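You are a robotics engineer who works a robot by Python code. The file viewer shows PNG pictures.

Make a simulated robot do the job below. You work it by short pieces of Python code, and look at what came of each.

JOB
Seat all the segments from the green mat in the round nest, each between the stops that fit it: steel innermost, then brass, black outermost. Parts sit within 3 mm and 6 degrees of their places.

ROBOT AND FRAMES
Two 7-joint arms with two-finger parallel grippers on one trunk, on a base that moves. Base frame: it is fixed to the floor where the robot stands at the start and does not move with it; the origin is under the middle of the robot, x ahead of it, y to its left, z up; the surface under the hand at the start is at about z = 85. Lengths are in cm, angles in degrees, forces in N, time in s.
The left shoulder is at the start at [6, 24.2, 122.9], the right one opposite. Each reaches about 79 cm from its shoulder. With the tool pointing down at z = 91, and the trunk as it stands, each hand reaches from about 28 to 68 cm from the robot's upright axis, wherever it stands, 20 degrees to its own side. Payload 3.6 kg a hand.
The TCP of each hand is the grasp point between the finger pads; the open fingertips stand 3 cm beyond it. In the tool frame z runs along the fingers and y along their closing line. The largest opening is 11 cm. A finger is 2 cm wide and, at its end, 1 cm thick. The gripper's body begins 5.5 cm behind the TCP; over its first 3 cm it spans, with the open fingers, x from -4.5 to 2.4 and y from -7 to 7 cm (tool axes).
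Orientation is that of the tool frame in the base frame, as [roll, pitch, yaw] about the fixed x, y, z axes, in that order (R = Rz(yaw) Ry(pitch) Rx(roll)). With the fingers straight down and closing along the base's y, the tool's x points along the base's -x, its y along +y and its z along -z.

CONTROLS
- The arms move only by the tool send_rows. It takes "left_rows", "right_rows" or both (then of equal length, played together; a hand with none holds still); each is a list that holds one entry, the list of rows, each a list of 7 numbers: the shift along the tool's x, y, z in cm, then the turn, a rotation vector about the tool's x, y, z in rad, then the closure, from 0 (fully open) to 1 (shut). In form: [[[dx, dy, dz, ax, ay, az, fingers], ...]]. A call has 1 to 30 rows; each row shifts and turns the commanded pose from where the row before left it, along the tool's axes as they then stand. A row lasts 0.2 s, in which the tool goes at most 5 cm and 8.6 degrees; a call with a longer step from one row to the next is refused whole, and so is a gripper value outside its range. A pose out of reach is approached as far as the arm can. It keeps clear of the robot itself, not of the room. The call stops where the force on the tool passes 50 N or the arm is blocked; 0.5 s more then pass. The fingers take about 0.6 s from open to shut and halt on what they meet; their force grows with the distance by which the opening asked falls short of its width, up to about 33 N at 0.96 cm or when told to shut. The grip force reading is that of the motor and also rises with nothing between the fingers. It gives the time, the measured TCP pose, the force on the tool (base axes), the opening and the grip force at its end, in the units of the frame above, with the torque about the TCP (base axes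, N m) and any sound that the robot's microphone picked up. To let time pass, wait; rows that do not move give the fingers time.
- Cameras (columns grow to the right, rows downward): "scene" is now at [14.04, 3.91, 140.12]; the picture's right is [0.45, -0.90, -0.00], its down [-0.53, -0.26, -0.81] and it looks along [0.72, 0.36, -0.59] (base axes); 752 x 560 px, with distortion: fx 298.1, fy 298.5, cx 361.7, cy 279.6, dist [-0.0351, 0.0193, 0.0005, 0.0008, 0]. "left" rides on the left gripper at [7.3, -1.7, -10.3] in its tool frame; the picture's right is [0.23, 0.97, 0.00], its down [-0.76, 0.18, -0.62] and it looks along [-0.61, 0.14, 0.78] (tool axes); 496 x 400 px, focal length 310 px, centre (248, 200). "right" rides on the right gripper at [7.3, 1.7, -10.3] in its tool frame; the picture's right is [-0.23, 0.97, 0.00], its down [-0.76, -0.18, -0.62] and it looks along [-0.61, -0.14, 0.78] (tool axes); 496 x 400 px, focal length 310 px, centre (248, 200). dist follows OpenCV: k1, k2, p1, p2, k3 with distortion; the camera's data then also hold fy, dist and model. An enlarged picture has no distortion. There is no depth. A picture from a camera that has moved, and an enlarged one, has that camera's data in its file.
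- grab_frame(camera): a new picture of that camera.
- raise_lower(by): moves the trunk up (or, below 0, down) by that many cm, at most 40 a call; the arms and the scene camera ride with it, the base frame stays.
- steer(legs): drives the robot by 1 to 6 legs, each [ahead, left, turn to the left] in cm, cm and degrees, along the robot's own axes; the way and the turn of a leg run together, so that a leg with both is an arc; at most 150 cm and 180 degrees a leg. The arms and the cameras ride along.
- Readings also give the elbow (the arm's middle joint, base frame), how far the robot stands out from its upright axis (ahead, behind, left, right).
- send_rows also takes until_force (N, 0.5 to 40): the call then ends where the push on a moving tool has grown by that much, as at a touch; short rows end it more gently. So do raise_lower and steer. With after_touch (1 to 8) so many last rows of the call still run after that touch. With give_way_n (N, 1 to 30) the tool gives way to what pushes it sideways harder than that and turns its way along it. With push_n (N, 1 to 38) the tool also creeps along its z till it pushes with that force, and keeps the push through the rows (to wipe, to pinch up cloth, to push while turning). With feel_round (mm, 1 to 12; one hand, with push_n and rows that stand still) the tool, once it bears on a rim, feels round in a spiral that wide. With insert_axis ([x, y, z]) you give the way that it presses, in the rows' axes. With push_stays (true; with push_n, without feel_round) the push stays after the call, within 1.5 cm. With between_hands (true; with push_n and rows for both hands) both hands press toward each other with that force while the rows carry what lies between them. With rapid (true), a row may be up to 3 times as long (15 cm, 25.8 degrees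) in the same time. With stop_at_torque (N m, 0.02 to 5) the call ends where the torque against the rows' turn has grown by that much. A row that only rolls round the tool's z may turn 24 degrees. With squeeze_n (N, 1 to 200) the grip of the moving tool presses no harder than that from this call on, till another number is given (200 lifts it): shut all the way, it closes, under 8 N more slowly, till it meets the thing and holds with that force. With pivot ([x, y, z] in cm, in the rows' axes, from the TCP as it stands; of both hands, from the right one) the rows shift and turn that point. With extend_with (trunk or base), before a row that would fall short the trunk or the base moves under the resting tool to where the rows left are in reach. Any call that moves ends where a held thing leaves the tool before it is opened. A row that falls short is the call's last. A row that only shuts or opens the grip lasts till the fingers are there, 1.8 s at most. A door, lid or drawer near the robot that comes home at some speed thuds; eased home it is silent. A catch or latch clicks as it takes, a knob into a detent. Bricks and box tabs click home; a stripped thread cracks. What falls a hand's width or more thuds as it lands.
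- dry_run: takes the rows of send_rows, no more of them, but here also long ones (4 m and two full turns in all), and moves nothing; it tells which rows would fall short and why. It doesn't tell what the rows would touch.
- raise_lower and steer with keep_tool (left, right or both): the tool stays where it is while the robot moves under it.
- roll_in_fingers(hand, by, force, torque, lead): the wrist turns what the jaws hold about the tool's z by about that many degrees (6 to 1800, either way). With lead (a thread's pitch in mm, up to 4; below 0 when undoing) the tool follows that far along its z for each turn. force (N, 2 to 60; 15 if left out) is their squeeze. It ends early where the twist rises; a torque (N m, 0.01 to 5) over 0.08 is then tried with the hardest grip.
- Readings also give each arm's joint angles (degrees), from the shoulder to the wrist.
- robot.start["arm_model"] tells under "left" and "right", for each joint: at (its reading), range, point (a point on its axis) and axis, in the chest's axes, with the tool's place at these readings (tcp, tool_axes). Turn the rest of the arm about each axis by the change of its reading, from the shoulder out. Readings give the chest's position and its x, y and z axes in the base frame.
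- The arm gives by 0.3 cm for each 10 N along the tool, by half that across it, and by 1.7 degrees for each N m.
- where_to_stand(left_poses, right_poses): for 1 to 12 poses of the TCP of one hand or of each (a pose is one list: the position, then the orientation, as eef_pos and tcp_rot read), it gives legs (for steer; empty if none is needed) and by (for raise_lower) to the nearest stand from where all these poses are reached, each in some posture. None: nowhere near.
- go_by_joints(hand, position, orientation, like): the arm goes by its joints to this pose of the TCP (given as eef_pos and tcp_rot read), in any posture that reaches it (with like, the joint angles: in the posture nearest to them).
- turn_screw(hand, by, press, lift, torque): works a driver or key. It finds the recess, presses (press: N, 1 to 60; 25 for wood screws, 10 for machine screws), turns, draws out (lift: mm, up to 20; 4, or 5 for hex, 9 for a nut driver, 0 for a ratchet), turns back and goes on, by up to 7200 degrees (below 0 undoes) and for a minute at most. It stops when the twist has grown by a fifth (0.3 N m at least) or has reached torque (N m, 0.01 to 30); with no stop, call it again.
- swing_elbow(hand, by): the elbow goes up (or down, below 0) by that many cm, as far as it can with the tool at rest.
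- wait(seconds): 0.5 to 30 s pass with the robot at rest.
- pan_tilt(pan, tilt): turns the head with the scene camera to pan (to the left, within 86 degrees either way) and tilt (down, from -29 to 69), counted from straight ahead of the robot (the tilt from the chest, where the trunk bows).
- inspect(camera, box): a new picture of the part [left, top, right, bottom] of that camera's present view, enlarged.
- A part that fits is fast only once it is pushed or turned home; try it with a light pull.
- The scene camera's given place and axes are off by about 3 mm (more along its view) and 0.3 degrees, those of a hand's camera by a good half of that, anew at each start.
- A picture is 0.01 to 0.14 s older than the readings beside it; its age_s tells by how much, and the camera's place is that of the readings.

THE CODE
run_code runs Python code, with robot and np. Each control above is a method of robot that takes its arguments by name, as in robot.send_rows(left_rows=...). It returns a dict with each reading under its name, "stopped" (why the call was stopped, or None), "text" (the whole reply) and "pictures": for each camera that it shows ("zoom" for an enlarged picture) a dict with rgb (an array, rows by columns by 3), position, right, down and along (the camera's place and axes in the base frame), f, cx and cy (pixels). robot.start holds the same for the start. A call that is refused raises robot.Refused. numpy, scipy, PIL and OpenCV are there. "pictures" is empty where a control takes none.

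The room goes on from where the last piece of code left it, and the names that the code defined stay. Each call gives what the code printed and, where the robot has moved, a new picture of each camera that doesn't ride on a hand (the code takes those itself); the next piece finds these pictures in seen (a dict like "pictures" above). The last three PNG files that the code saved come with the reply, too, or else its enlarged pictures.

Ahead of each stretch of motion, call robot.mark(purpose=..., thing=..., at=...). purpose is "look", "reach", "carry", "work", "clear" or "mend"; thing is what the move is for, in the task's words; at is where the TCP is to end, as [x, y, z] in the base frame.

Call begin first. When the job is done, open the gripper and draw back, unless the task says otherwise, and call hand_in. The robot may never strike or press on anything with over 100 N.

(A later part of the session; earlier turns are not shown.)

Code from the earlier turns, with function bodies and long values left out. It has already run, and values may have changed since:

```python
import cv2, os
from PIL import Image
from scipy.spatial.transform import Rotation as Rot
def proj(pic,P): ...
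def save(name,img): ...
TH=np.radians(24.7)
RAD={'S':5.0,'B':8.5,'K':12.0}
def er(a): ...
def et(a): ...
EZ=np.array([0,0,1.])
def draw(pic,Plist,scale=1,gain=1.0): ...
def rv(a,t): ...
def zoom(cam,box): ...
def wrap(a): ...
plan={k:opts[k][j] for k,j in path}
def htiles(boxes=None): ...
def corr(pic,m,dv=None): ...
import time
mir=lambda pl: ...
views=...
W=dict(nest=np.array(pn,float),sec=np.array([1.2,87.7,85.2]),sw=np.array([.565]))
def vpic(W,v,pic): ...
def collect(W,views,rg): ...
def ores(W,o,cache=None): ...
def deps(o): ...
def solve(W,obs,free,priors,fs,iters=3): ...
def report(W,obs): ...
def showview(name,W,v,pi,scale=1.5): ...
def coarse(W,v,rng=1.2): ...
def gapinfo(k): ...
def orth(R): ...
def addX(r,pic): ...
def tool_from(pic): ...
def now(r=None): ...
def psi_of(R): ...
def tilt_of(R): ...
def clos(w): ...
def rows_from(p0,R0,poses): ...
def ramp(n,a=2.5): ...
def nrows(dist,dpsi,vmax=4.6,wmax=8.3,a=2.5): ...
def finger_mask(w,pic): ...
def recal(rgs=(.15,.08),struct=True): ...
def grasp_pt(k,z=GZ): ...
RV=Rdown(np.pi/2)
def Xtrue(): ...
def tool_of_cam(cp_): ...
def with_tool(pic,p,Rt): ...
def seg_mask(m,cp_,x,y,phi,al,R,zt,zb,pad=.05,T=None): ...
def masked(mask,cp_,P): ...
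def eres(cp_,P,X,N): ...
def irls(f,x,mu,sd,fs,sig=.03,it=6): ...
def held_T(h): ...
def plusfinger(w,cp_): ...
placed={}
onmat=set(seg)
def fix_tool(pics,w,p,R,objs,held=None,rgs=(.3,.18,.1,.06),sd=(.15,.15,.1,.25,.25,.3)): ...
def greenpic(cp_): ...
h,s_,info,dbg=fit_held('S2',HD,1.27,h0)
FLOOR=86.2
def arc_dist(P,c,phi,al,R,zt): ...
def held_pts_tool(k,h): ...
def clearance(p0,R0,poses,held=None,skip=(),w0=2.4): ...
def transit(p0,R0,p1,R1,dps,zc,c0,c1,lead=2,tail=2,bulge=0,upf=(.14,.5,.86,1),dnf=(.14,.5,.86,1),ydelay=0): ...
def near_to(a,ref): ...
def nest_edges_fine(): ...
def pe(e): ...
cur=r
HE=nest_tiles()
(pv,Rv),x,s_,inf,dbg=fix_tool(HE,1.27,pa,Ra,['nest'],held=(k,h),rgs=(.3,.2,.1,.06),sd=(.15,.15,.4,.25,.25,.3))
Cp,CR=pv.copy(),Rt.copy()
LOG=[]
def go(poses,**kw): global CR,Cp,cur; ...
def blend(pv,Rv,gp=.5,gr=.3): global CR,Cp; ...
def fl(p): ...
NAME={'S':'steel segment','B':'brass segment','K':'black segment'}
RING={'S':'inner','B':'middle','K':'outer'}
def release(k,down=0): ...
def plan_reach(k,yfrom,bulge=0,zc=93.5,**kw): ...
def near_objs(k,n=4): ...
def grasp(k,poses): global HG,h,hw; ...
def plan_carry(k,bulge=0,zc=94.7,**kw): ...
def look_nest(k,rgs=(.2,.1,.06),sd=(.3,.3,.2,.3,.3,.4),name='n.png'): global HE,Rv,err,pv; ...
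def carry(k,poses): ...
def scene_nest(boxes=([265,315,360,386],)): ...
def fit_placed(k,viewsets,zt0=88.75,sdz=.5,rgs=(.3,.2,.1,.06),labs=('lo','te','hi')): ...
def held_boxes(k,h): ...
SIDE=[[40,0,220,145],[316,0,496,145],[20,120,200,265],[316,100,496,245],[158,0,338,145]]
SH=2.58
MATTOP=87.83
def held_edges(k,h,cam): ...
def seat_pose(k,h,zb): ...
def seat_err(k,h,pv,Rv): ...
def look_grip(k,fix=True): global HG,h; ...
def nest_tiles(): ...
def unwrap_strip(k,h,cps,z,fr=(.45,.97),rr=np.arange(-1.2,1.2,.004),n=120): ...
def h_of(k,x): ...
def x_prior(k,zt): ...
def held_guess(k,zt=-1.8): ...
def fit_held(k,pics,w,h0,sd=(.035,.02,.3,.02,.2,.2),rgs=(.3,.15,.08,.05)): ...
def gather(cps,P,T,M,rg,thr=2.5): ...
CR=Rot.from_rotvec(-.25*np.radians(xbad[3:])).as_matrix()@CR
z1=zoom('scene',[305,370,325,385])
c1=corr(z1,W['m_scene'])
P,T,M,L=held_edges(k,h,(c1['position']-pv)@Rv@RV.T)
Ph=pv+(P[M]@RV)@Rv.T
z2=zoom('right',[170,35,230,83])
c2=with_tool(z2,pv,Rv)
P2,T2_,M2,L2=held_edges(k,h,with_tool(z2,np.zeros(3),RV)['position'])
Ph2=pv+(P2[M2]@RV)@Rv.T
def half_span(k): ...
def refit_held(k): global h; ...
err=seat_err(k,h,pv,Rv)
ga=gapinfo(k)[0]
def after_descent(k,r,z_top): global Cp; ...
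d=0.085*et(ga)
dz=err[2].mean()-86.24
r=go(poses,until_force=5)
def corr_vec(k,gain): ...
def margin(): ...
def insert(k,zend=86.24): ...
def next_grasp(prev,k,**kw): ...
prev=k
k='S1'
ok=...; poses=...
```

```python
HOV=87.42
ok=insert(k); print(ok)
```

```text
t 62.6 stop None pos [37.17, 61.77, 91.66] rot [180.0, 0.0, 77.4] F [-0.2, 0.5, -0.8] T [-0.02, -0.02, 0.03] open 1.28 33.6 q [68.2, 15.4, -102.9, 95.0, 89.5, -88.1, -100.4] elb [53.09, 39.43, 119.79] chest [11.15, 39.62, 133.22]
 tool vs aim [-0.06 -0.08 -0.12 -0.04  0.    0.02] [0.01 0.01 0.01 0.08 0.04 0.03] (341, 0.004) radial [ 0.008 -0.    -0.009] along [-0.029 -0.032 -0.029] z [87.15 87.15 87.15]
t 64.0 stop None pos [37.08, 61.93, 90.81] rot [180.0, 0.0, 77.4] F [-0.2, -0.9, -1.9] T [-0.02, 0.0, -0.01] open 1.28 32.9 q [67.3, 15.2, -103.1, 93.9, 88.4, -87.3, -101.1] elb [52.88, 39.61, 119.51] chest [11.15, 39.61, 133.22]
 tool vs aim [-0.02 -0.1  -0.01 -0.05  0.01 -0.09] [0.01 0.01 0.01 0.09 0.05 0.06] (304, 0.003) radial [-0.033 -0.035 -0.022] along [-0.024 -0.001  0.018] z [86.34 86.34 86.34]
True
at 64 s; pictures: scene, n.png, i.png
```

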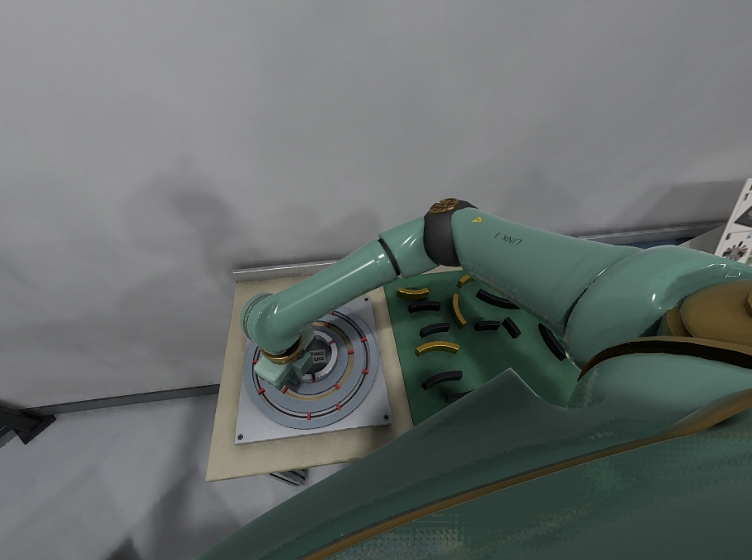

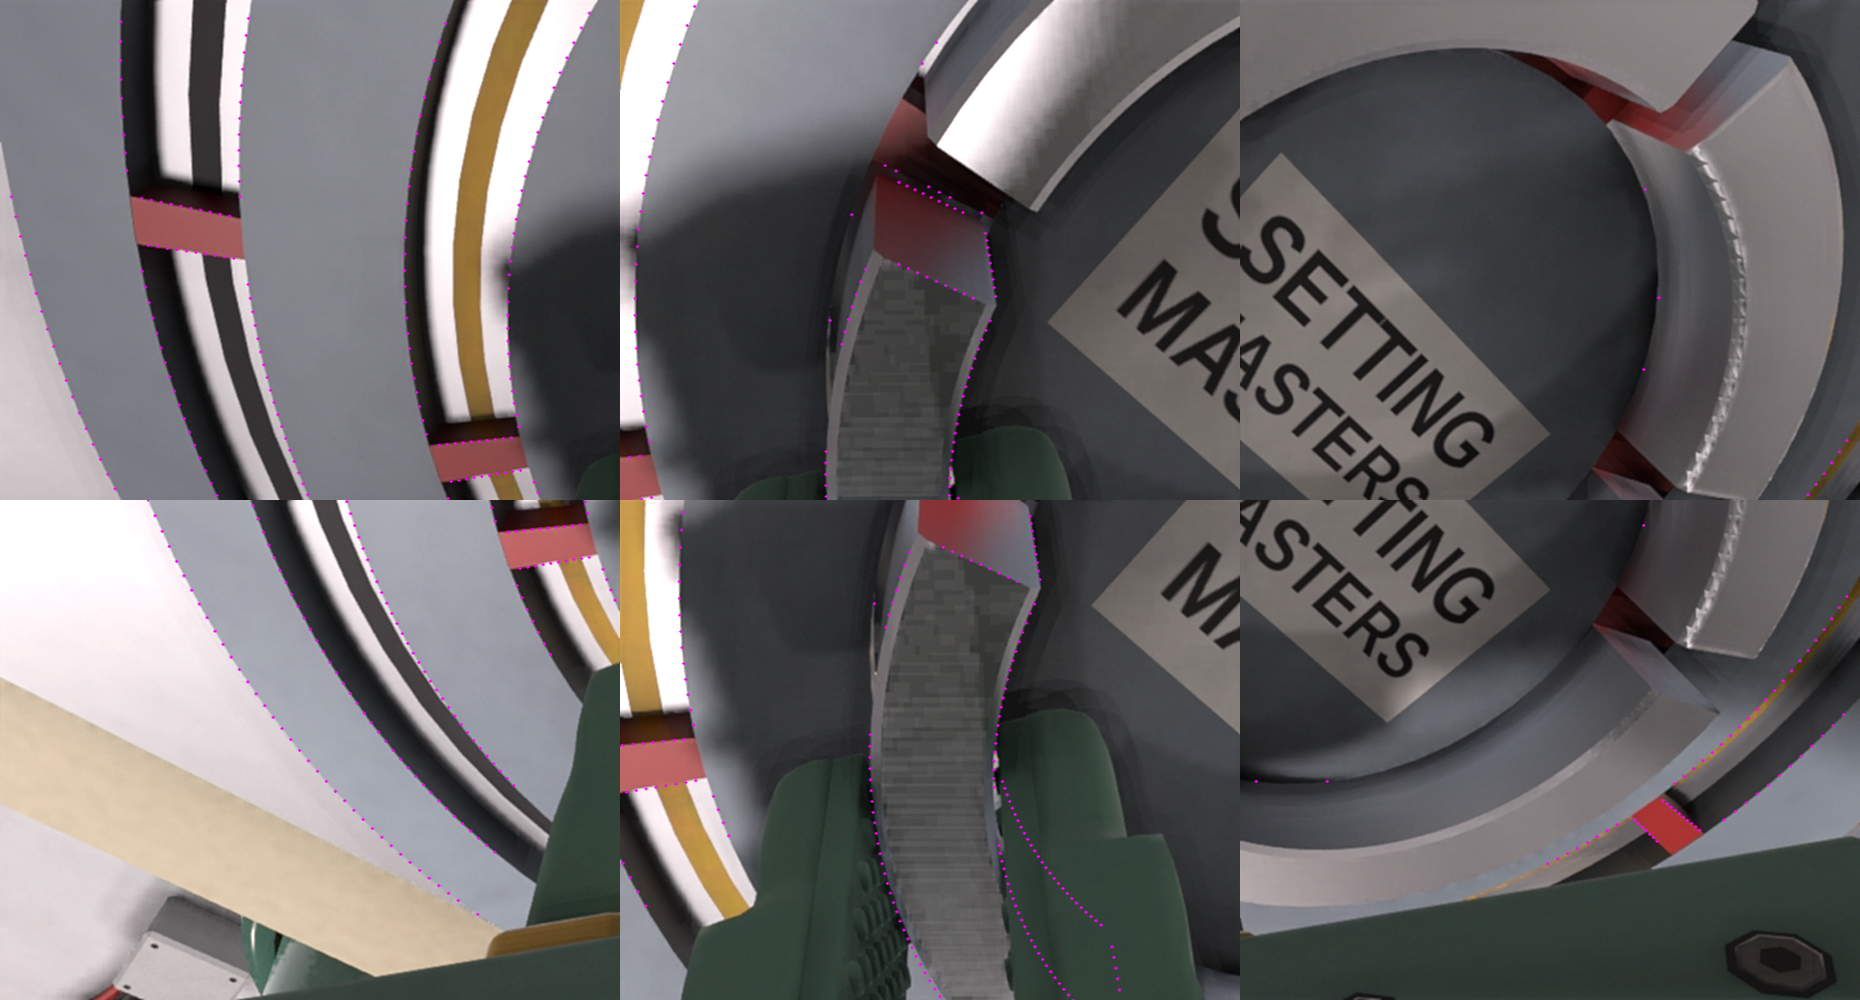

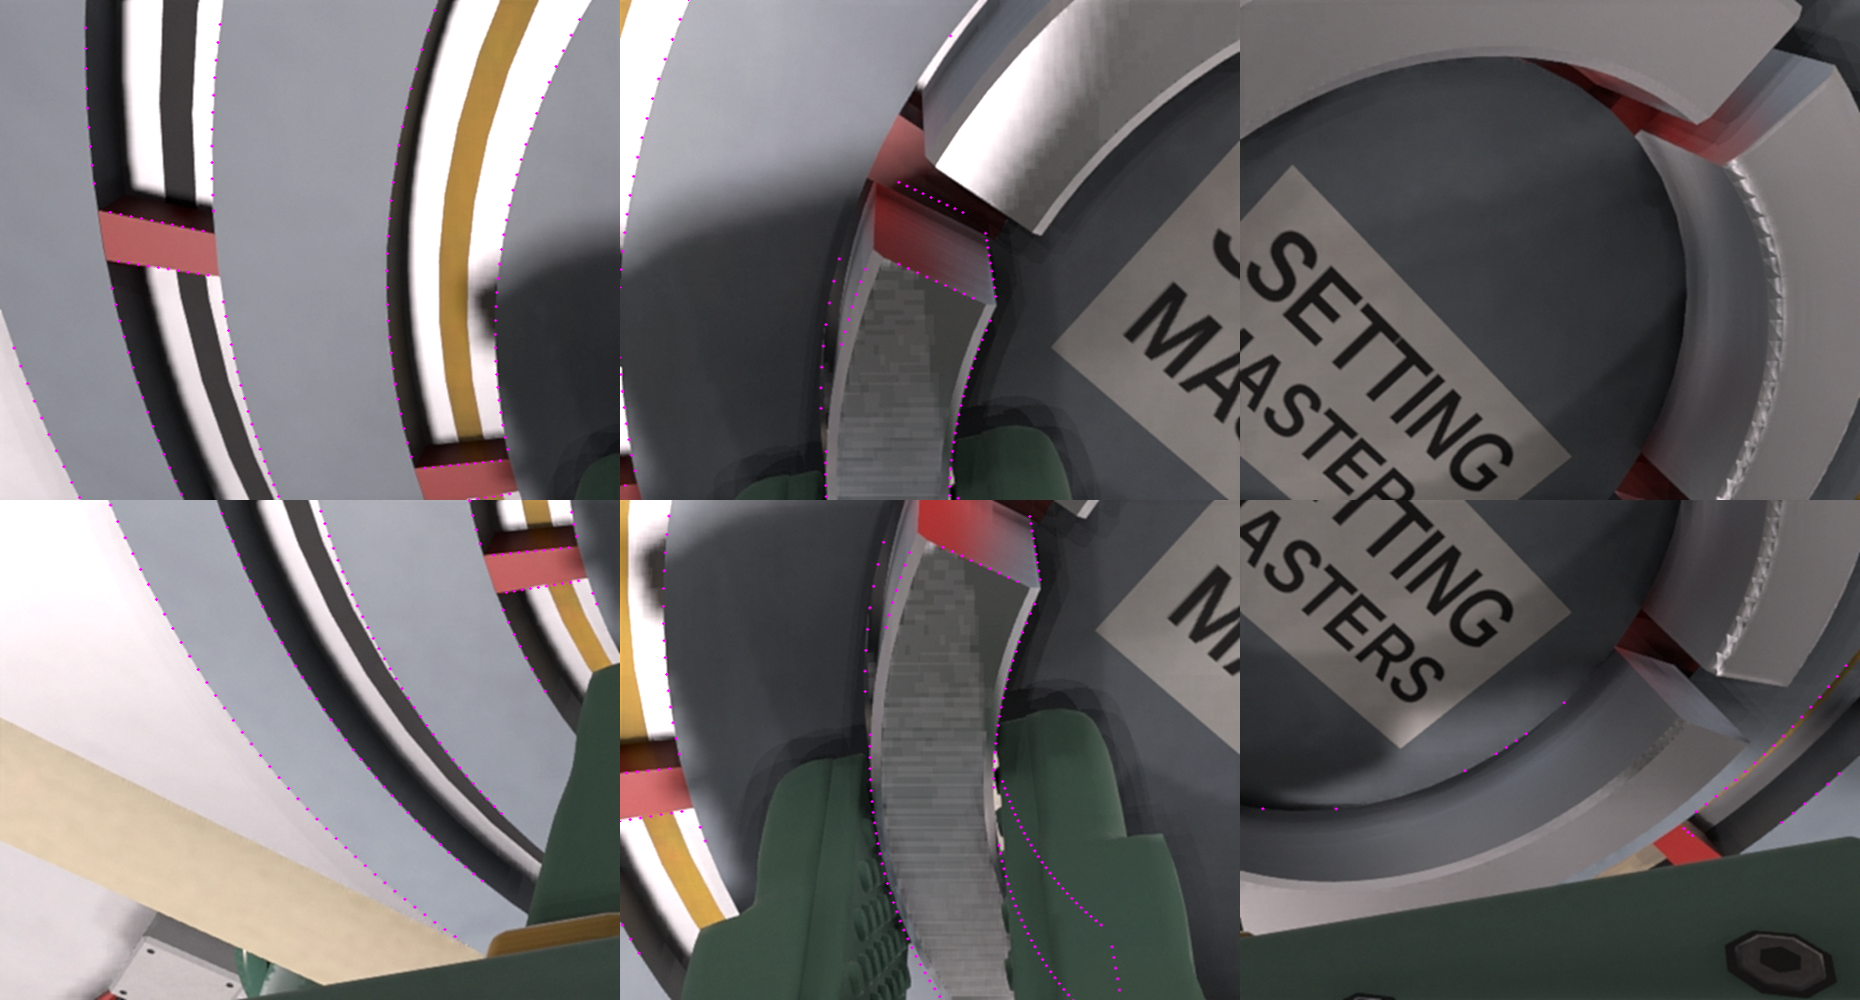

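```python
PANE={}
def save(name,img):
    img=np.clip(img,0,255).astype(np.uint8)
    if name in('g.png','n.png','i.png'): PANE[name]=img
    else: Image.fromarray(img).save(name)
def sheet(name,dbg,k,h,pv,Rv):
    P,T,M,L=held_edges(k,h,with_tool(dbg[0][0],np.zeros(3),RV)['position']); Ph=pv+(P[M]@RV)@Rv.T
    PANE[name]=draw(dbg[0][0],[dbg[1],Ph],1,1.35)
NP=[0]
def panes():
    ims=[]
    if 'g.png' in PANE: ims.append(cv2.resize(PANE['g.png'][:,:1240],(992,400),interpolation=cv2.INTER_AREA))
    ims+=[PANE[n] for n in ('n.png','i.png') if n in PANE]; PANE.clear(); NP[0]+=1
    if ims: Image.fromarray(np.hstack(ims)).save('p%d.png'%NP[0])
def brief(r): print('t',r['time'],'STOP '+r['stopped'][:40] if r['stopped'] else '',r['right_eef_pos'],'F',r['right_contact_force'],'open',r['right_opening'],'q',[round(v) for v in r['right_joint angles']])
prev=k; k='B4'
if next_grasp(prev,k):
    poses,ok=plan_carry(k)
    if ok: ok=carry(k,poses); print(ok,margin())
panes()
```

```text
t 64.6  [37.01, 61.9, 90.73] F [0.3, 0.9, -0.4] open 2.35 q [67, 15, -103, 94, 88, -87, -102]
B4 17 turn -58 {'nS1': (0.52, 1), 'B4': (0.56, 13), 'nest': (0.9, 0), 'K1': (1.11, 14), 'nS3': (1.75, 5)} every row is in reach
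t 68.5  [63.24, 32.46, 89.6] F [-0.1, -1.5, 0.5] open 1.2 q [62, 73, -100, 102, 86, -63, -100]
 tool vs aim [-0.06 -0.01 -0.07 -0.28 -0.24  0.14] [0.01 0.01 0.01 0.11 0.11 0.06] (137, 0.006)
 held [  0.001  -0.021 270.335  -1.697  -0.04   -0.03    1.2  ] [0.03 0.01 0.03 0.02 0.19 0.18] {'be': (9, 0.005), 'lo': (55, 0.015), 'te': (9, 0.004), 'v': (9, 0.018), 'dx': [-0.009, -0.002, 0.05, -0.001, -0.04, -0.03]}
B4 24 turn -142 {'nest': (0.5, 23), 'nS2': (1.28, 23), 'nS3': (1.4, 23), 'K1': (1.55, 0), 'K5': (2.34, 0)} every row is in reach
t 73.8  [49.2, 56.33, 91.71] F [0.2, 0.1, -1.9] open 1.2 q [70, 34, -102, 98, 90, -82, 81]
 tool vs aim [ 0.17  0.08 -0.02 -0.19 -0.12  0.25] [0.01 0.01 0.01 0.1  0.14 0.07] (188, 0.003) radial [0.051 0.119 0.157] along [0.19  0.146 0.075] z [87.4  87.4  87.39]
True -0.11490085147182656
at 74 s; pictures: scene, p1.png
```

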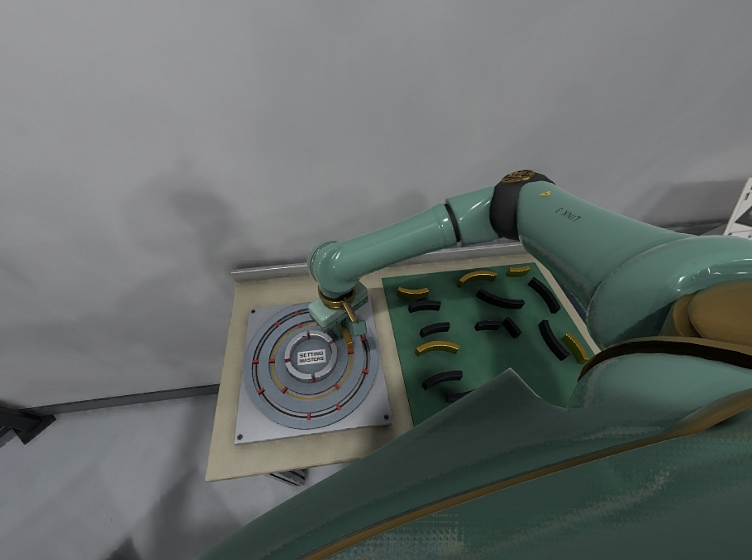

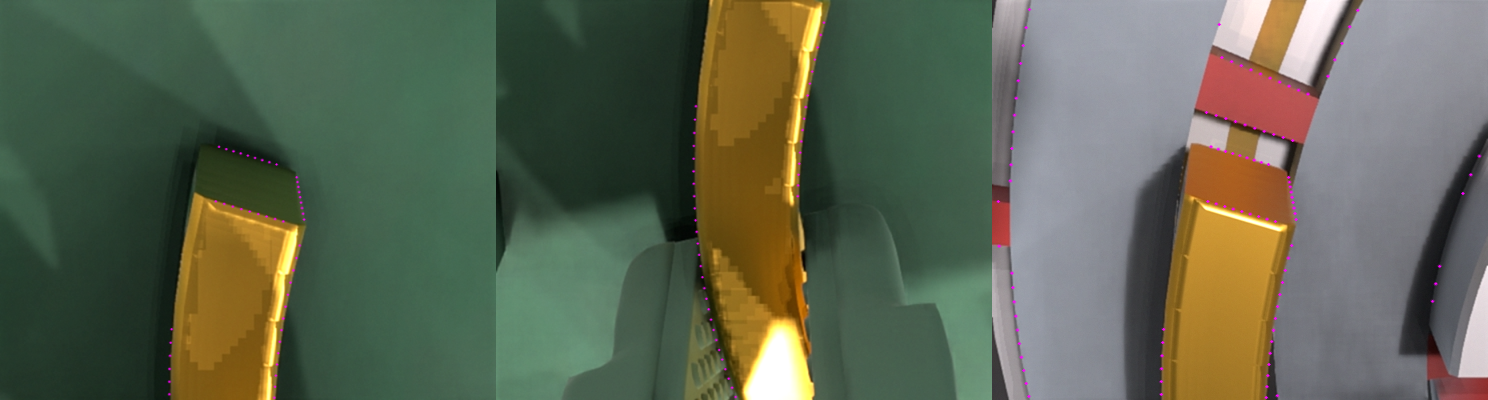

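```python
def cycle(knext,rk={},ck={}):
    global k
    try:
        if not insert(k,86.2): print('NOT SEATED'); return
        prev=k; release(prev); poses,ok=plan_reach(knext,plan[prev]['yb'],**rk)
        k=knext
        if not ok: print('reach not run'); return
        grasp(k,poses); pi_=PANE.pop('i.png'); poses,ok=plan_carry(k,**ck)
        if ok: ok=carry(k,poses); print(ok,'margin %.3f'%margin())
        else: print('carry not run')
        PANE['i.png']=pi_
    finally: panes()
cycle('B3')
```

```text
t 74.5  [48.91, 56.28, 91.39] F [-0.3, -1.1, -3.2] open 1.2 q [70, 34, -102, 98, 90, -82, 82]
 tool vs aim [ 0.11  0.09 -0.   -0.18 -0.11  0.02] [0.02 0.01 0.02 0.1  0.15 0.08] (173, 0.003) radial [-0.054 -0.048 -0.03 ] along [-0.036 -0.01   0.011] z [87.16 87.16 87.15]
t 75.8  [49.02, 56.26, 90.62] F [-0.3, -1.7, 0.7] open 1.2 q [69, 33, -102, 96, 89, -81, 81]
 tool vs aim [ 0.08  0.04  0.11 -0.09 -0.05 -0.19] [0.01 0.01 0.02 0.15 0.14 0.08] (165, 0.002) radial [-0.002 -0.013 -0.021] along [-0.055 -0.051 -0.042] z [86.32 86.32 86.31]
t 77.0  [49.01, 56.25, 90.64] F [0.3, 0.0, 0.8] open 2.45 q [69, 33, -102, 96, 89, -81, 81]
B3 24 turn -123 {'nB4': (0.54, 1), 'B3': (0.56, 20), 'nS2': (0.64, 1), 'nest': (0.68, 0), 'nS3': (0.75, 0)} every row is in reach
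t 82.3  [80.58, 17.48, 89.6] F [0.3, 0.2, -0.5] open 1.22 q [59, 70, -97, 50, 124, -62, 103]
 tool vs aim [ 0.07 -0.01  0.1  -0.03 -0.   -0.25] [0.04 0.08 0.05 0.23 0.21 0.15] (46, 0.007)
 held [  0.003  -0.024 270.239  -1.863   0.014   0.083   1.2  ] [0.03 0.01 0.03 0.02 0.19 0.18] {'be': (9, 0.009), 'lo': (62, 0.019), 'te': (9, 0.009), 'v': (18, 0.006), 'dx': [0.008, -0.006, 0.036, 0.004, 0.014, 0.083]}
B3 28 turn 176 {'nest': (0.5, 27), 'nB4': (0.6, 27), 'nS2': (1.28, 27), 'nS4': (1.39, 27), 'K8': (1.62, 0)} every row is in reach
t 88.8  [49.83, 63.85, 91.74] F [-0.5, -0.1, -2.3] open 1.22 q [69, 21, -96, 79, 95, -86, 21]
 tool vs aim [ 0.    0.03 -0.13 -0.09  0.14 -0.27] [0.01 0.02 0.02 0.22 0.09 0.1 ] (157, 0.003) radial [-0.022 -0.001  0.02 ] along [0.021 0.025 0.021] z [87.3  87.29 87.29]
True margin 0.054
at 89 s; pictures: scene, p2.png
```

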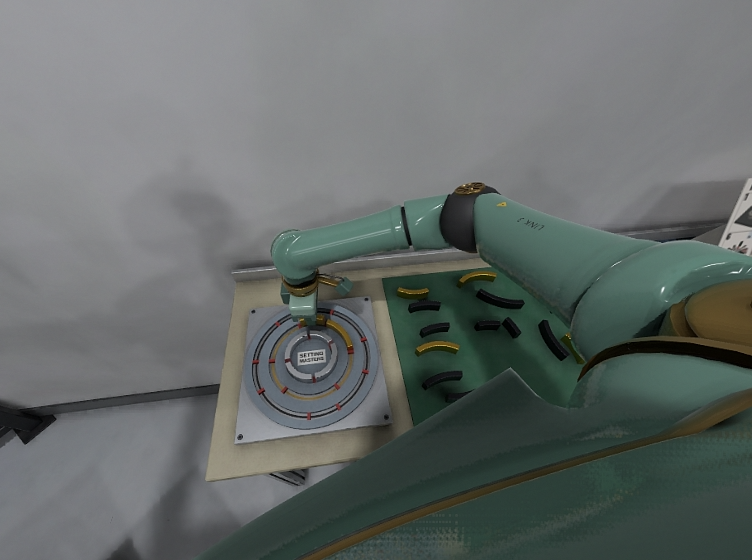

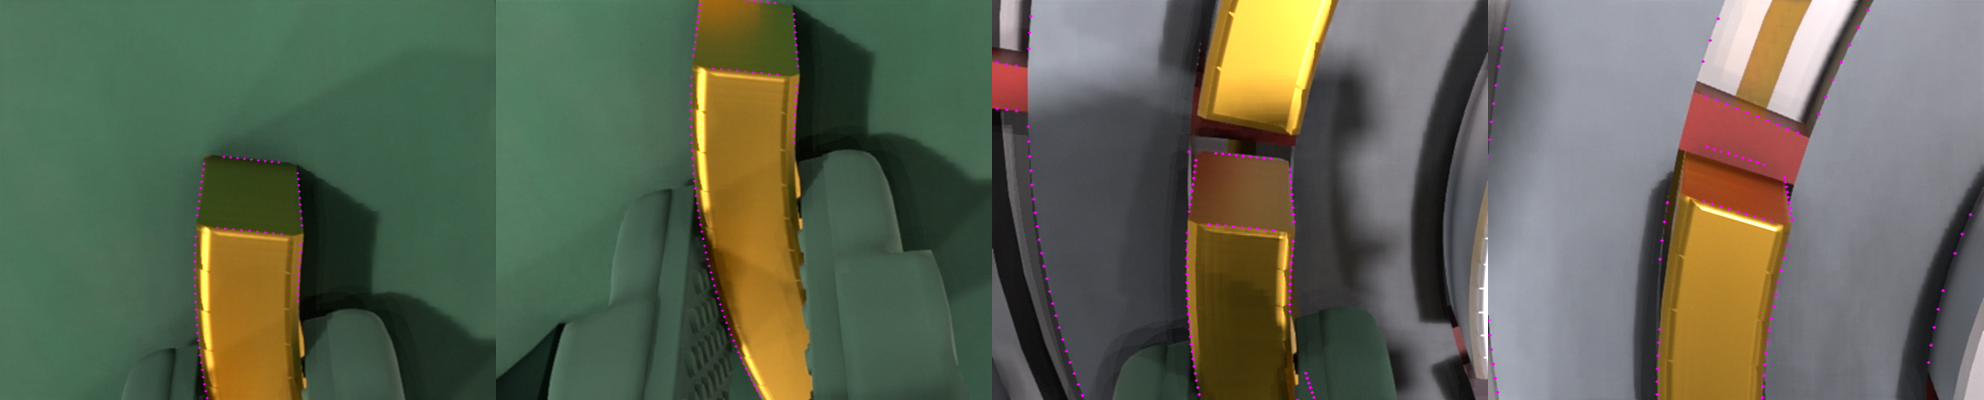

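```python
cycle('B6',ck=dict(bulge=2))
```

```text
t 90.0  [49.79, 63.85, 90.63] F [-0.5, -0.5, -1.7] open 1.22 q [68, 21, -96, 77, 94, -84, 20]
 tool vs aim [ 0.   -0.02 -0.11 -0.14  0.18 -0.06] [0.01 0.02 0.02 0.22 0.11 0.12] (135, 0.002) radial [-0.    -0.023 -0.043] along [-0.038 -0.034 -0.023] z [86.23 86.22 86.21]
t 90.7  [49.68, 63.78, 90.76] F [0.4, 0.0, 0.6] open 2.4 q [68, 21, -96, 77, 94, -84, 20]
B6 22 turn -80 {'B6': (0.56, 18), 'nB3': (0.56, 1), 'nS2': (0.67, 0), 'nS4': (0.78, 0), 'nest': (0.85, 0)} every row is in reach
t 95.6  [61.42, 5.34, 89.73] F [-0.4, 0.4, 0.0] open 1.22 q [57, 102, -116, 97, 98, -32, 16]
 tool vs aim [ 0.15  0.    0.03 -0.1  -0.09  0.11] [0.02 0.02 0.05 0.14 0.2  0.08] (64, 0.006)
 held [ -0.066  -0.018 269.864  -1.803   0.034   0.014   1.2  ] [0.03 0.01 0.03 0.02 0.19 0.18] {'be': (9, 0.003), 'lo': (62, 0.017), 'te': (9, 0.002), 'v': (18, 0.007), 'dx': [-0.006, 0.0, -0.02, -0.001, 0.034, 0.014]}
B6 30 turn 197 {'nest': (0.5, 29), 'nS1': (1.28, 29), 'K9': (1.4, 0), 'nS4': (1.54, 29), 'nS3': (1.7, 23)} every row is in reach
t 101.9  [35.37, 66.39, 91.84] F [-0.4, -0.7, -1.2] open 1.22 q [67, 7, -99, 85, 92, -92, -73]
 tool vs aim [ 0.08  0.16 -0.17  0.59  0.59 -2.42] [0.02 0.01 0.02 0.12 0.2  0.12] (148, 0.006) radial [0.036 0.113 0.174] along [-0.149 -0.179 -0.235] z [87.24 87.25 87.24]
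True margin -0.160
at 102 s; pictures: scene, p3.png
```

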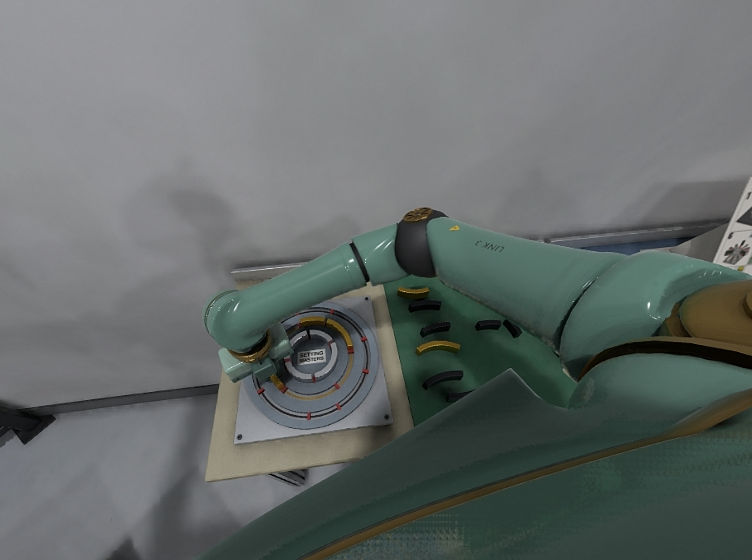

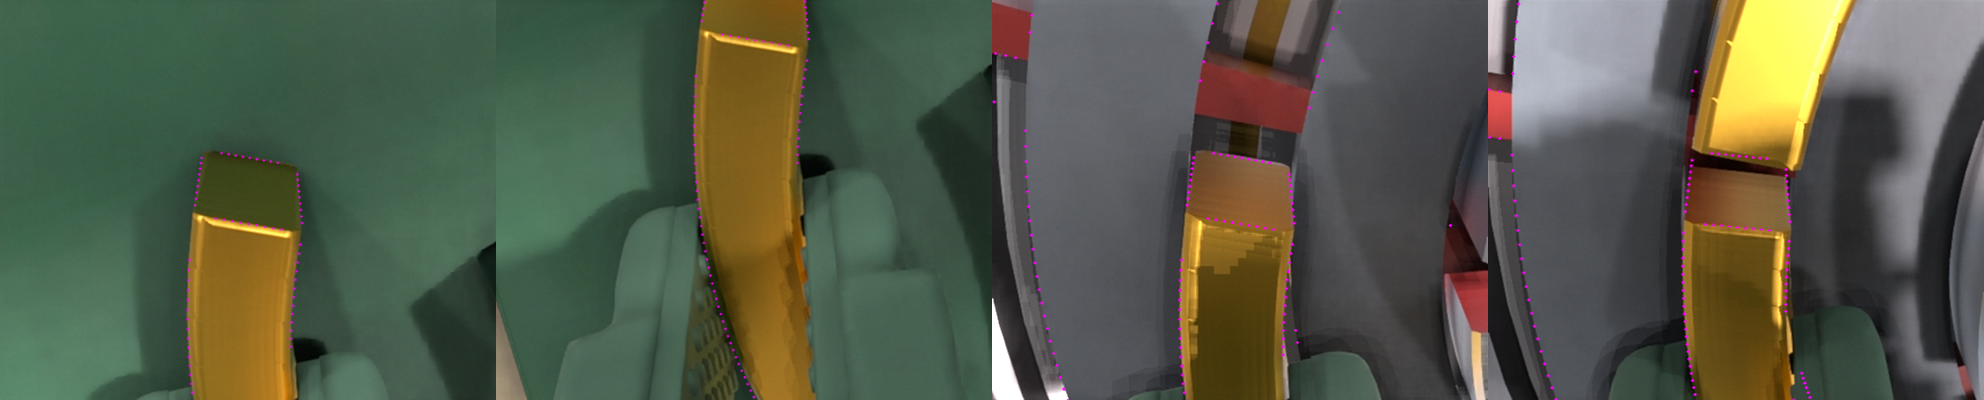

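```python
LOG.pop()
# label and plate edges as extra features, measured in the head camera's earlier views
def rect_edges(x,z,n,lim=.47):
    c=np.array([x[0],x[1],z]); a_=er(x[2]); b_=et(x[2]); f=np.linspace(-lim,lim,n)[:,None]
    P=np.vstack([c+s*x[3]/2*a_+f*x[4]*b_ for s in (1,-1)]+[c+s*x[4]/2*b_+f*x[3]*a_ for s in (1,-1)])
    T=np.vstack([np.tile(b_,(2*n,1)),np.tile(a_,(2*n,1))]); return P,T
vs=[[vpic(W,v,p) for p in v['pics']] for v in views if v['n'] in('T0','T2','T3','T4','T5')]
x=np.array([*W['nest'][:2],TH,3.0,6.0])
for rg in (.2,.1,.06):
    P,T=rect_edges(x,87.0,20); O=[(c_[0],*gather(c_,P,T,np.ones(len(P),bool),rg)) for c_ in vs]
    x,r,s_=irls(lambda x:np.concatenate([eres(c_,rect_edges(x,87.0,20)[0][i],X,N) for c_,i,X,N in O]),x,x.copy(),[1]*5,.04)
LABEL=x; print(x.round(3),np.median(abs(r)),len(r))
def redpic(cp_):
    im=cv2.GaussianBlur(cp_['rgb'].astype(np.float32),(0,0),.9); g=np.clip(im[...,0]-1.25*np.maximum(im[...,1],im[...,2])-3*np.maximum(im[...,1]-im[...,2]-6,0),0,None)
    o=dict(cp_); o['g']=np.repeat((np.sqrt(g+2)*16).astype(np.float32)[...,None],3,2); return o
def nest_feats():
    P,T,M=nest_edges_fine(); d=P-W['nest'][:3]; rad=np.abs((T*d).sum(1))/np.linalg.norm(d,axis=1)>.9
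    Pl,Tl=rect_edges(LABEL,87.0,24); kind=np.r_[rad.astype(int),np.full(len(Pl),2)]
    return np.vstack([P,Pl]),np.vstack([T,Tl]),np.r_[M,np.ones(len(Pl),bool)],kind
def fix_nest(pics,w,p,R,held,x0=None,sd=(.3,.3,.2,.25,.25,.3)):
    def pose_(x): return p+x[:3],Rot.from_rotvec(np.radians(x[3:])).as_matrix()@R
    P,T,M,kind=nest_feats(); x=np.zeros(6) if x0 is None else x0.copy(); k,h=held
    base=finger_mask(w,pics[0]); seg_mask(base,with_tool(pics[0],np.zeros(3),RV),h[0],h[1],np.radians(h[2]),half_span(k),RAD[k[0]],h[3],h[3]-SH,pad=.05,T=held_T(h))
    def vis(cp_):
        mask=base.copy()
        for j in placed: g=gapinfo(j); seg_mask(mask,cp_,*(W['nest'][:3]+RAD[j[0]]*er(g[0]))[:2],g[0],g[1]-.07/RAD[j[0]],RAD[j[0]],88.8,87.0,pad=.09)
        return M&masked(mask,cp_,P)
    # coarse: shift search on oriented edge strength
    cps=[with_tool(q,*pose_(x)) for q in pics]; ok=vis(cps[0]); Pk,Tk,wk=P[ok],T[ok],np.where(kind[ok]==1,3.,1.)
    grid=np.array([[a,b,c] for a in np.arange(-.4,.41,.04) for b in np.arange(-.4,.41,.04) for c in (-.24,-.16,-.08,0,.08,.16,.24)]); sc=np.zeros(len(grid)); used=np.zeros(len(Pk),bool)
    for c_ in cps:
        g=cv2.GaussianBlur(c_['g'],(0,0),1.3); gx=cv2.Sobel(g,cv2.CV_32F,1,0)/8; gy=cv2.Sobel(g,cv2.CV_32F,0,1)/8
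        q=proj(c_,Pk); t=proj(c_,Pk+.01*Tk)-q; t/=np.linalg.norm(t,axis=1)[:,None]; ins=((q>25)&(q<[471,375])).all(1)&~used; used|=ins
        if not ins.any(): continue
        Q=np.round(proj(c_,Pk[ins][None]-grid[:,None])).astype(int); u,v=Q[...,0].clip(0,495),Q[...,1].clip(0,399)
        e=np.linalg.norm(-gx[v,u]*t[ins,1][None,:,None]+gy[v,u]*t[ins,0][None,:,None],axis=2); sc+=np.minimum(e,6)@wk[ins]
    x[:3]+=grid[np.argmax(sc)]
    for rg,sds in ((.1,.4),(.08,1),(.05,1)):
        cps=[with_tool(q,*pose_(x)) for q in pics]; ok=vis(cps[0])
        i,X,N=gather(cps,P,T,ok,rg)
        x,r,s_=irls(lambda x:eres(with_tool(pics[0],*pose_(x)),P[i],X,N),x,np.zeros(6),np.array(sd)*[1,1,1,sds,sds,sds],max(.025,rg/2.5),sig=.04)
    inl=abs(r)<.025
    inf=(len(r),round(float(np.median(abs(r))),3),'stops %d/%d'%((inl&(kind[i]==1)).sum(),(ok&(kind==1)).sum()),'label %d'%(inl&(kind[i]==2)).sum())
    good=len(r)>60 and inf[1]<.008 and (inl&(kind[i]>0)).sum()>=15 and abs(x[3:]).max()<.8
    return pose_(x),x,s_,inf,([with_tool(q,*pose_(x)) for q in pics],P[i]),good
def look_nest(k,rgs=None,sd=None,name='n.png'):
    global pv,Rv,HE,err,FIXOK,DBG
    HE=nest_tiles(); addX(cur,HE[0])
    (pv,Rv),x,s_,inf,DBG,FIXOK=fix_nest(HE,hw,Cp,CR,(k,h)); err=seat_err(k,h,pv,Rv)
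    print(' tool vs aim',x.round(2),inf,FIXOK,pe(err))
    if name: sheet(name,DBG,k,h,pv,Rv)
    return x,(inf if FIXOK else (0,1.))
t0=time.time(); x,inf=look_nest(k); print(time.time()-t0)
def bigsheet():
    ims=[draw(c_,[DBG[1]],1,1.2) for c_ in DBG[0][:6]]; save('big.png',np.vstack([np.hstack([ims[2],ims[0],ims[3]]),np.hstack([ims[4],ims[1],ims[5]])]))
bigsheet()
```

```text
[41.838 60.814  0.43   3.008  6.006] 0.004587490563672158 400
 tool vs aim [-0.21 -0.07 -0.05 -0.27  0.15  0.31] (292, 0.003, 'stops 41/41', 'label 93') True radial [0.032 0.103 0.159] along [0.239 0.212 0.16 ] z [87.35 87.37 87.39]
4.26813006401062
at 102 s; pictures: big.png
```

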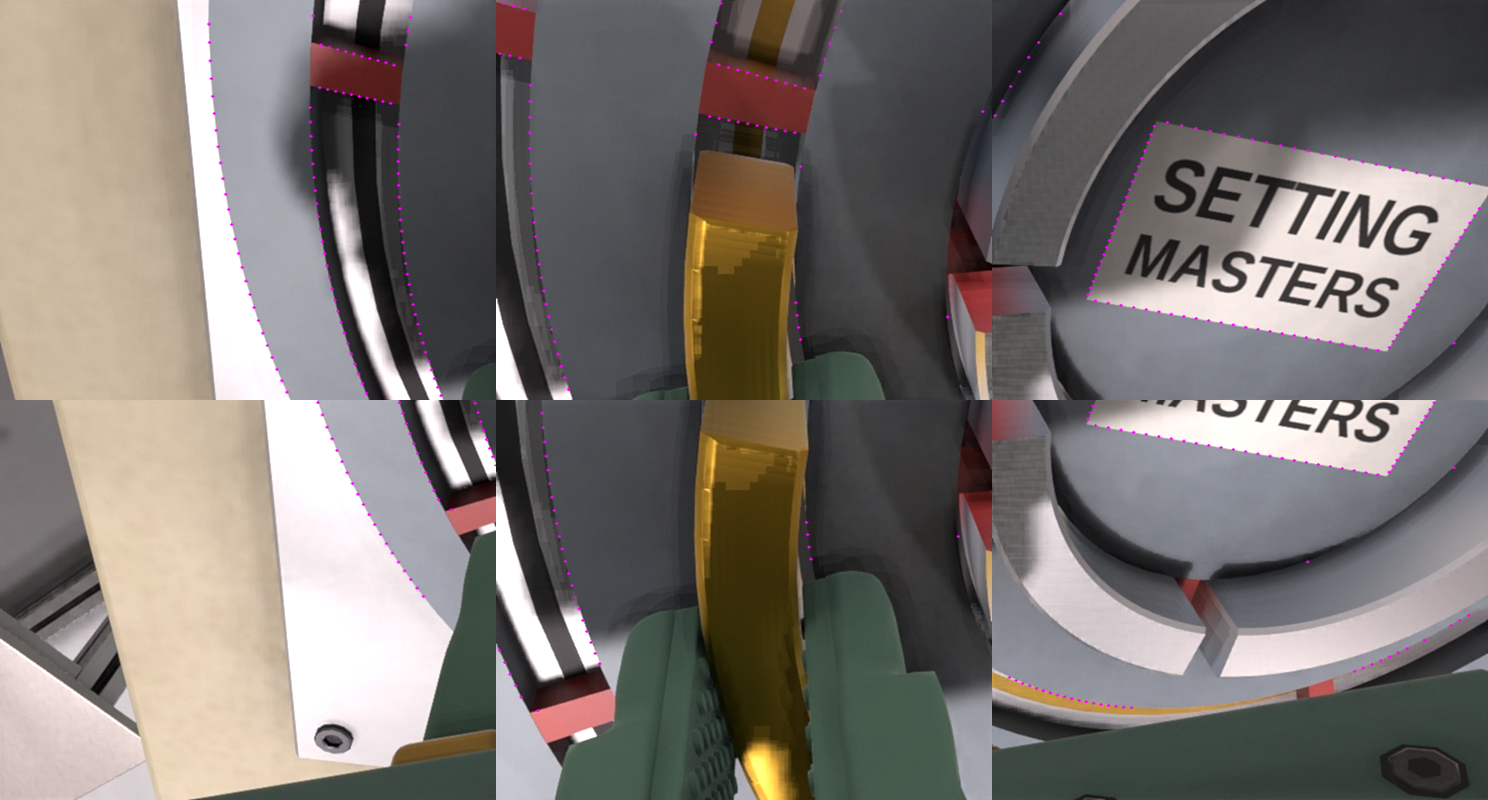

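```python
LOG.append(('hover',k,x))
def look_grip(k):
    global h,HG
    h0=held_guess(k); HG=htiles(held_boxes(k,h0)+SIDE); addX(cur,HG[0]); objs=near_objs(k); z=Cp[2]+.04
    if objs:
        try:
            (pv_,Rv_),x,s_,inf,dbg=fix_tool(HG,hw,Cp,CR,objs,held=(k,h0)); print(' tool vs aim',x.round(2),inf)
            if inf[0]>30 and inf[1]<.012 and abs(x[2])<.2: LOG.append(('grasp',k,x)); w_=1/(1+(s_[2]/.05)**2); z=w_*pv_[2]+(1-w_)*z
        except Exception as e: print(' no fix')
    h0[3]=MATTOP-z
    h,s_,info,dbg=fit_held(k,HG[:3],hw,h0); print(' held',h.round(2),info)
    save('g.png',np.hstack([draw(c_,[dbg[1]],1.25,1.5 if k[0]!='K' else 2.2) for c_ in dbg[0]])); return h
def carry(k,poses):
    robot.mark(purpose='carry',thing='%s to its gap in the %s ring'%(NAME[k[0]],RING[k[0]]),at=fl(seat_pose(k,h,FLOOR)[0]))
    r=go(poses); onmat.discard(k); assert r['stopped'] is None
    x,inf=look_nest(k); LOG.append(('hover',k,x)); return FIXOK
def after_descent(k,r,z_top):
    global Cp
    if r['stopped']: Cp[2]=(r['right_eef_pos'][2]+tool_from(robot.grab_frame(camera='right')['pictures']['right'])[0][2])/2
    x,inf=look_nest(k,name='i.png')
    if FIXOK:
        LOG.append(('seat',k,x))
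        if r['stopped']: Cp[2]=pv[2]
        if err[2].max()<86.45: blend(pv,Rv,.6,.2)
    return FIXOK and err[2].max()<86.45
cycle('B5')
```

```text
t 102.6  [35.53, 66.48, 91.51] F [0.4, 0.4, -1.0] open 1.22 q [67, 7, -98, 84, 92, -92, -73]
 tool vs aim [-0.24 -0.11 -0.02 -0.17  0.15  0.09] (289, 0.003, 'stops 40/40', 'label 93') True radial [-0.033  0.008  0.047] along [0.068 0.073 0.062] z [87.17 87.19 87.2 ]
t 104.4 STOP stopped in row 5 (right hand): the force [35.58, 66.5, 90.71] F [-0.1, 0.0, -1.9] open 1.22 q [66, 7, -99, 83, 91, -91, -75]
 tool vs aim [-0.16 -0.09 -0.02 -0.15  0.1   0.36] (256, 0.003, 'stops 30/30', 'label 86') True radial [ 0.004 -0.037 -0.073] along [-0.068 -0.061 -0.04 ] z [86.34 86.35 86.36]
t 104.9  [35.68, 66.52, 90.71] F [-0.4, -0.1, 0.1] open 2.38 q [66, 7, -99, 83, 91, -91, -75]
B5 23 turn -117 {'nB6': (0.52, 0), 'B5': (0.56, 19), 'nS1': (0.62, 0), 'nest': (0.86, 0), 'nS4': (0.87, 1)} every row is in reach
t 110.4  [52.6, 35.35, 89.68] F [-1.0, -0.4, 0.8] open 1.23 q [57, 70, -100, 120, 73, -71, 15]
 tool vs aim [-0.08  0.01  0.04  0.23 -0.02  0.23] (190, 0.01)
 held [ -0.01  -0.02 270.2   -1.81   0.     0.     1.2 ] {'be': (9, 0.001), 'lo': (52, 0.012), 'te': (9, 0.0), 'v': (9, 0.001), 'dx': [0.002, -0.002, 0.03, 0.001, 0.001, 0.001]}
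B5 14 turn 57 {'nest': (0.5, 13), 'nB3': (0.6, 13), 'nB6': (0.6, 13), 'nS4': (1.28, 13), 'K2': (1.38, 0)} every row is in reach
t 114.2  [43.66, 69.08, 91.8] F [0.6, 0.0, -3.2] open 1.23 q [68, 9, -94, 71, 95, -90, -30]
 tool vs aim [-0.13  0.05 -0.02 -0.07  0.24  0.25] (267, 0.003, 'stops 30/45', 'label 95') True radial [-0.05   0.015  0.075] along [0.144 0.154 0.127] z [87.39 87.4  87.42]
True margin -0.069
at 114 s; pictures: scene, p4.png
```

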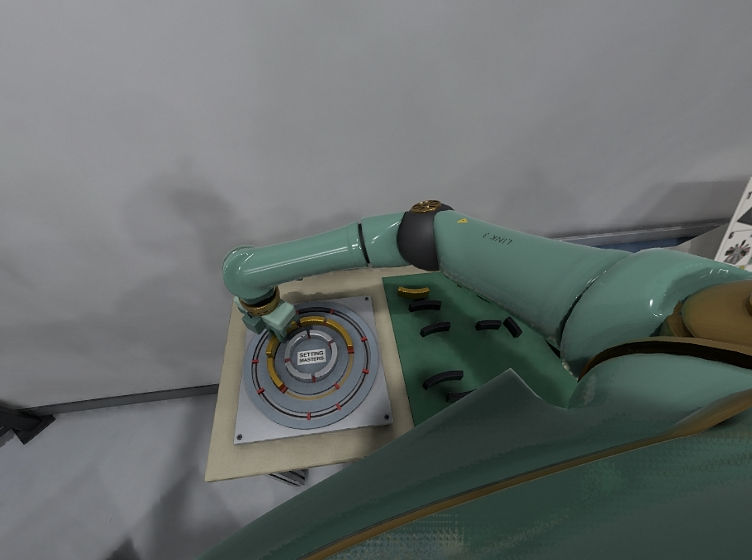

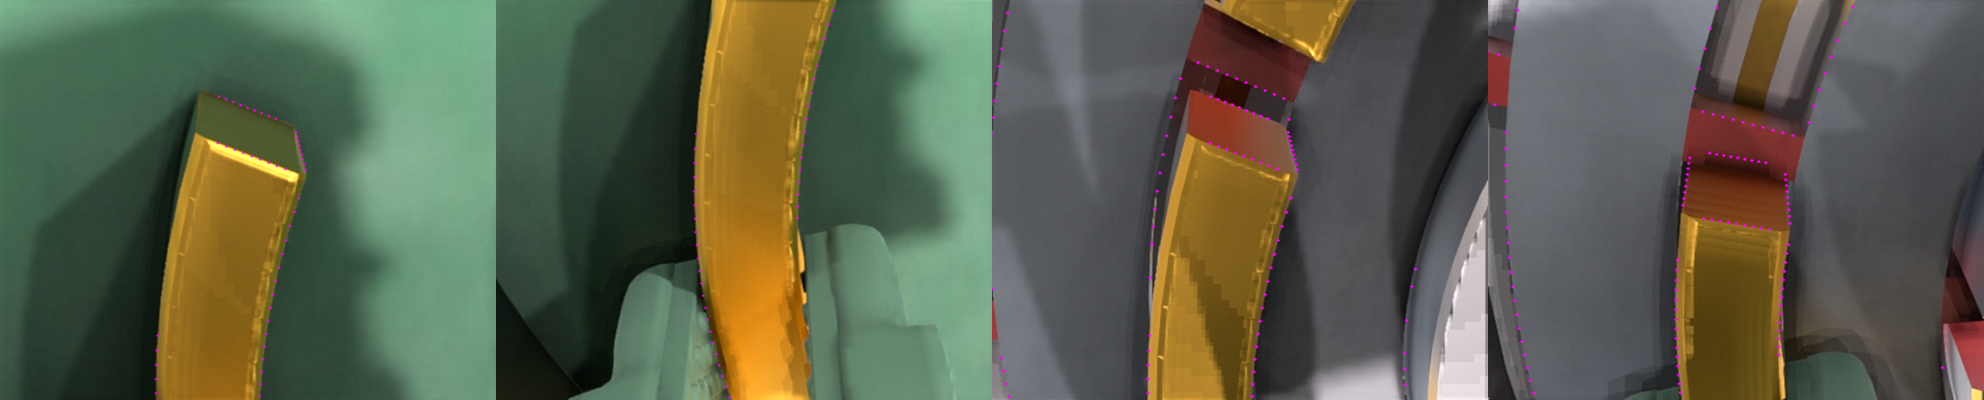

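```python
def insert(k,zend=86.24):
    zend=86.24
    if not FIXOK: return False
    if margin()<.04:
        d,R1=corr_vec(k,.9); dz=max(err[2].min()-87.13,0)
        go([(Cp+d-EZ*dz*.5,R1,1),(Cp+d-EZ*dz,R1,1)]); x,inf=look_nest(k,name='n.png'); LOG.append(('low',k,x))
        if not FIXOK: return False
    d,R1=corr_vec(k,.7 if margin()<.04 else .4); dz=err[2].mean()-zend
    fr=(.04,.25,.55,.85,1) if np.linalg.norm(d)>.025 else (.16,.5,.84,1)
    r=go([(Cp+d-EZ*dz*f,R1,1) for f in fr],until_force=5)
    return after_descent(k,r,0)
cycle('B1')
```

```text
t 115.2  [43.75, 69.1, 91.61] F [-0.5, -0.5, -2.6] open 1.23 q [67, 9, -94, 71, 95, -90, -30]
 tool vs aim [-0.12  0.02 -0.05 -0.07  0.08  0.43] (250, 0.003, 'stops 27/36', 'label 92') True radial [-0.004 -0.028 -0.043] along [-0.02  -0.011  0.01 ] z [87.11 87.12 87.12]
t 116.3  [43.83, 69.05, 90.75] F [0.7, 0.0, -2.0] open 1.23 q [66, 9, -94, 70, 94, -89, -31]
 tool vs aim [-0.13  0.02 -0.01 -0.09  0.05  0.15] (228, 0.004, 'stops 20/20', 'label 80') True radial [-0.039 -0.019  0.008] along [-0.015  0.002  0.005] z [86.27 86.27 86.28]
t 117.0  [43.77, 69.02, 90.64] F [0.1, -0.3, -0.2] open 2.42 q [66, 9, -94, 69, 94, -89, -31]
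B1 16 turn -61 {'B1': (0.56, 12), 'nB5': (0.56, 1), 'nS4': (0.67, 0), 'K1': (0.7, 13), 'nest': (0.81, 0)} every row is in reach
t 120.7  [64.99, 43.2, 89.84] F [-1.7, -0.4, 1.2] open 1.19 q [62, 57, -91, 89, 93, -74, -3]
 tool vs aim [ 0.11  0.03  0.05 -0.07  0.2   0.17] (46, 0.005)
 held [ 0.03  0.05 89.54 -1.81 -0.    0.03  1.2 ] {'v': (9, 0.002), 'be': (9, 0.004), 'ba': (24, 0.006), 'te': (9, 0.002), 'lo': (41, 0.018), 'dx': [0.004, -0.004, -0.068, 0.001, -0.004, 0.03]}
B1 16 turn 73 {'nest': (0.5, 15), 'nB4': (0.6, 15), 'K1': (1.08, 0), 'nS3': (1.25, 15), 'nS2': (4.02, 15)} every row is in reach
t 124.3  [41.74, 52.36, 92.06] F [0.6, -0.1, -2.3] open 1.2 q [63, 35, -99, 113, 84, -92, -22]
 tool vs aim [ 0.03  0.04  0.11 -0.33 -0.07 -0.1 ] (305, 0.004, 'stops 30/35', 'label 93') True radial [-0.034 -0.013  0.011] along [0.027 0.037 0.038] z [87.52 87.53 87.54]
True margin 0.037
at 124 s; pictures: scene, p5.png
```

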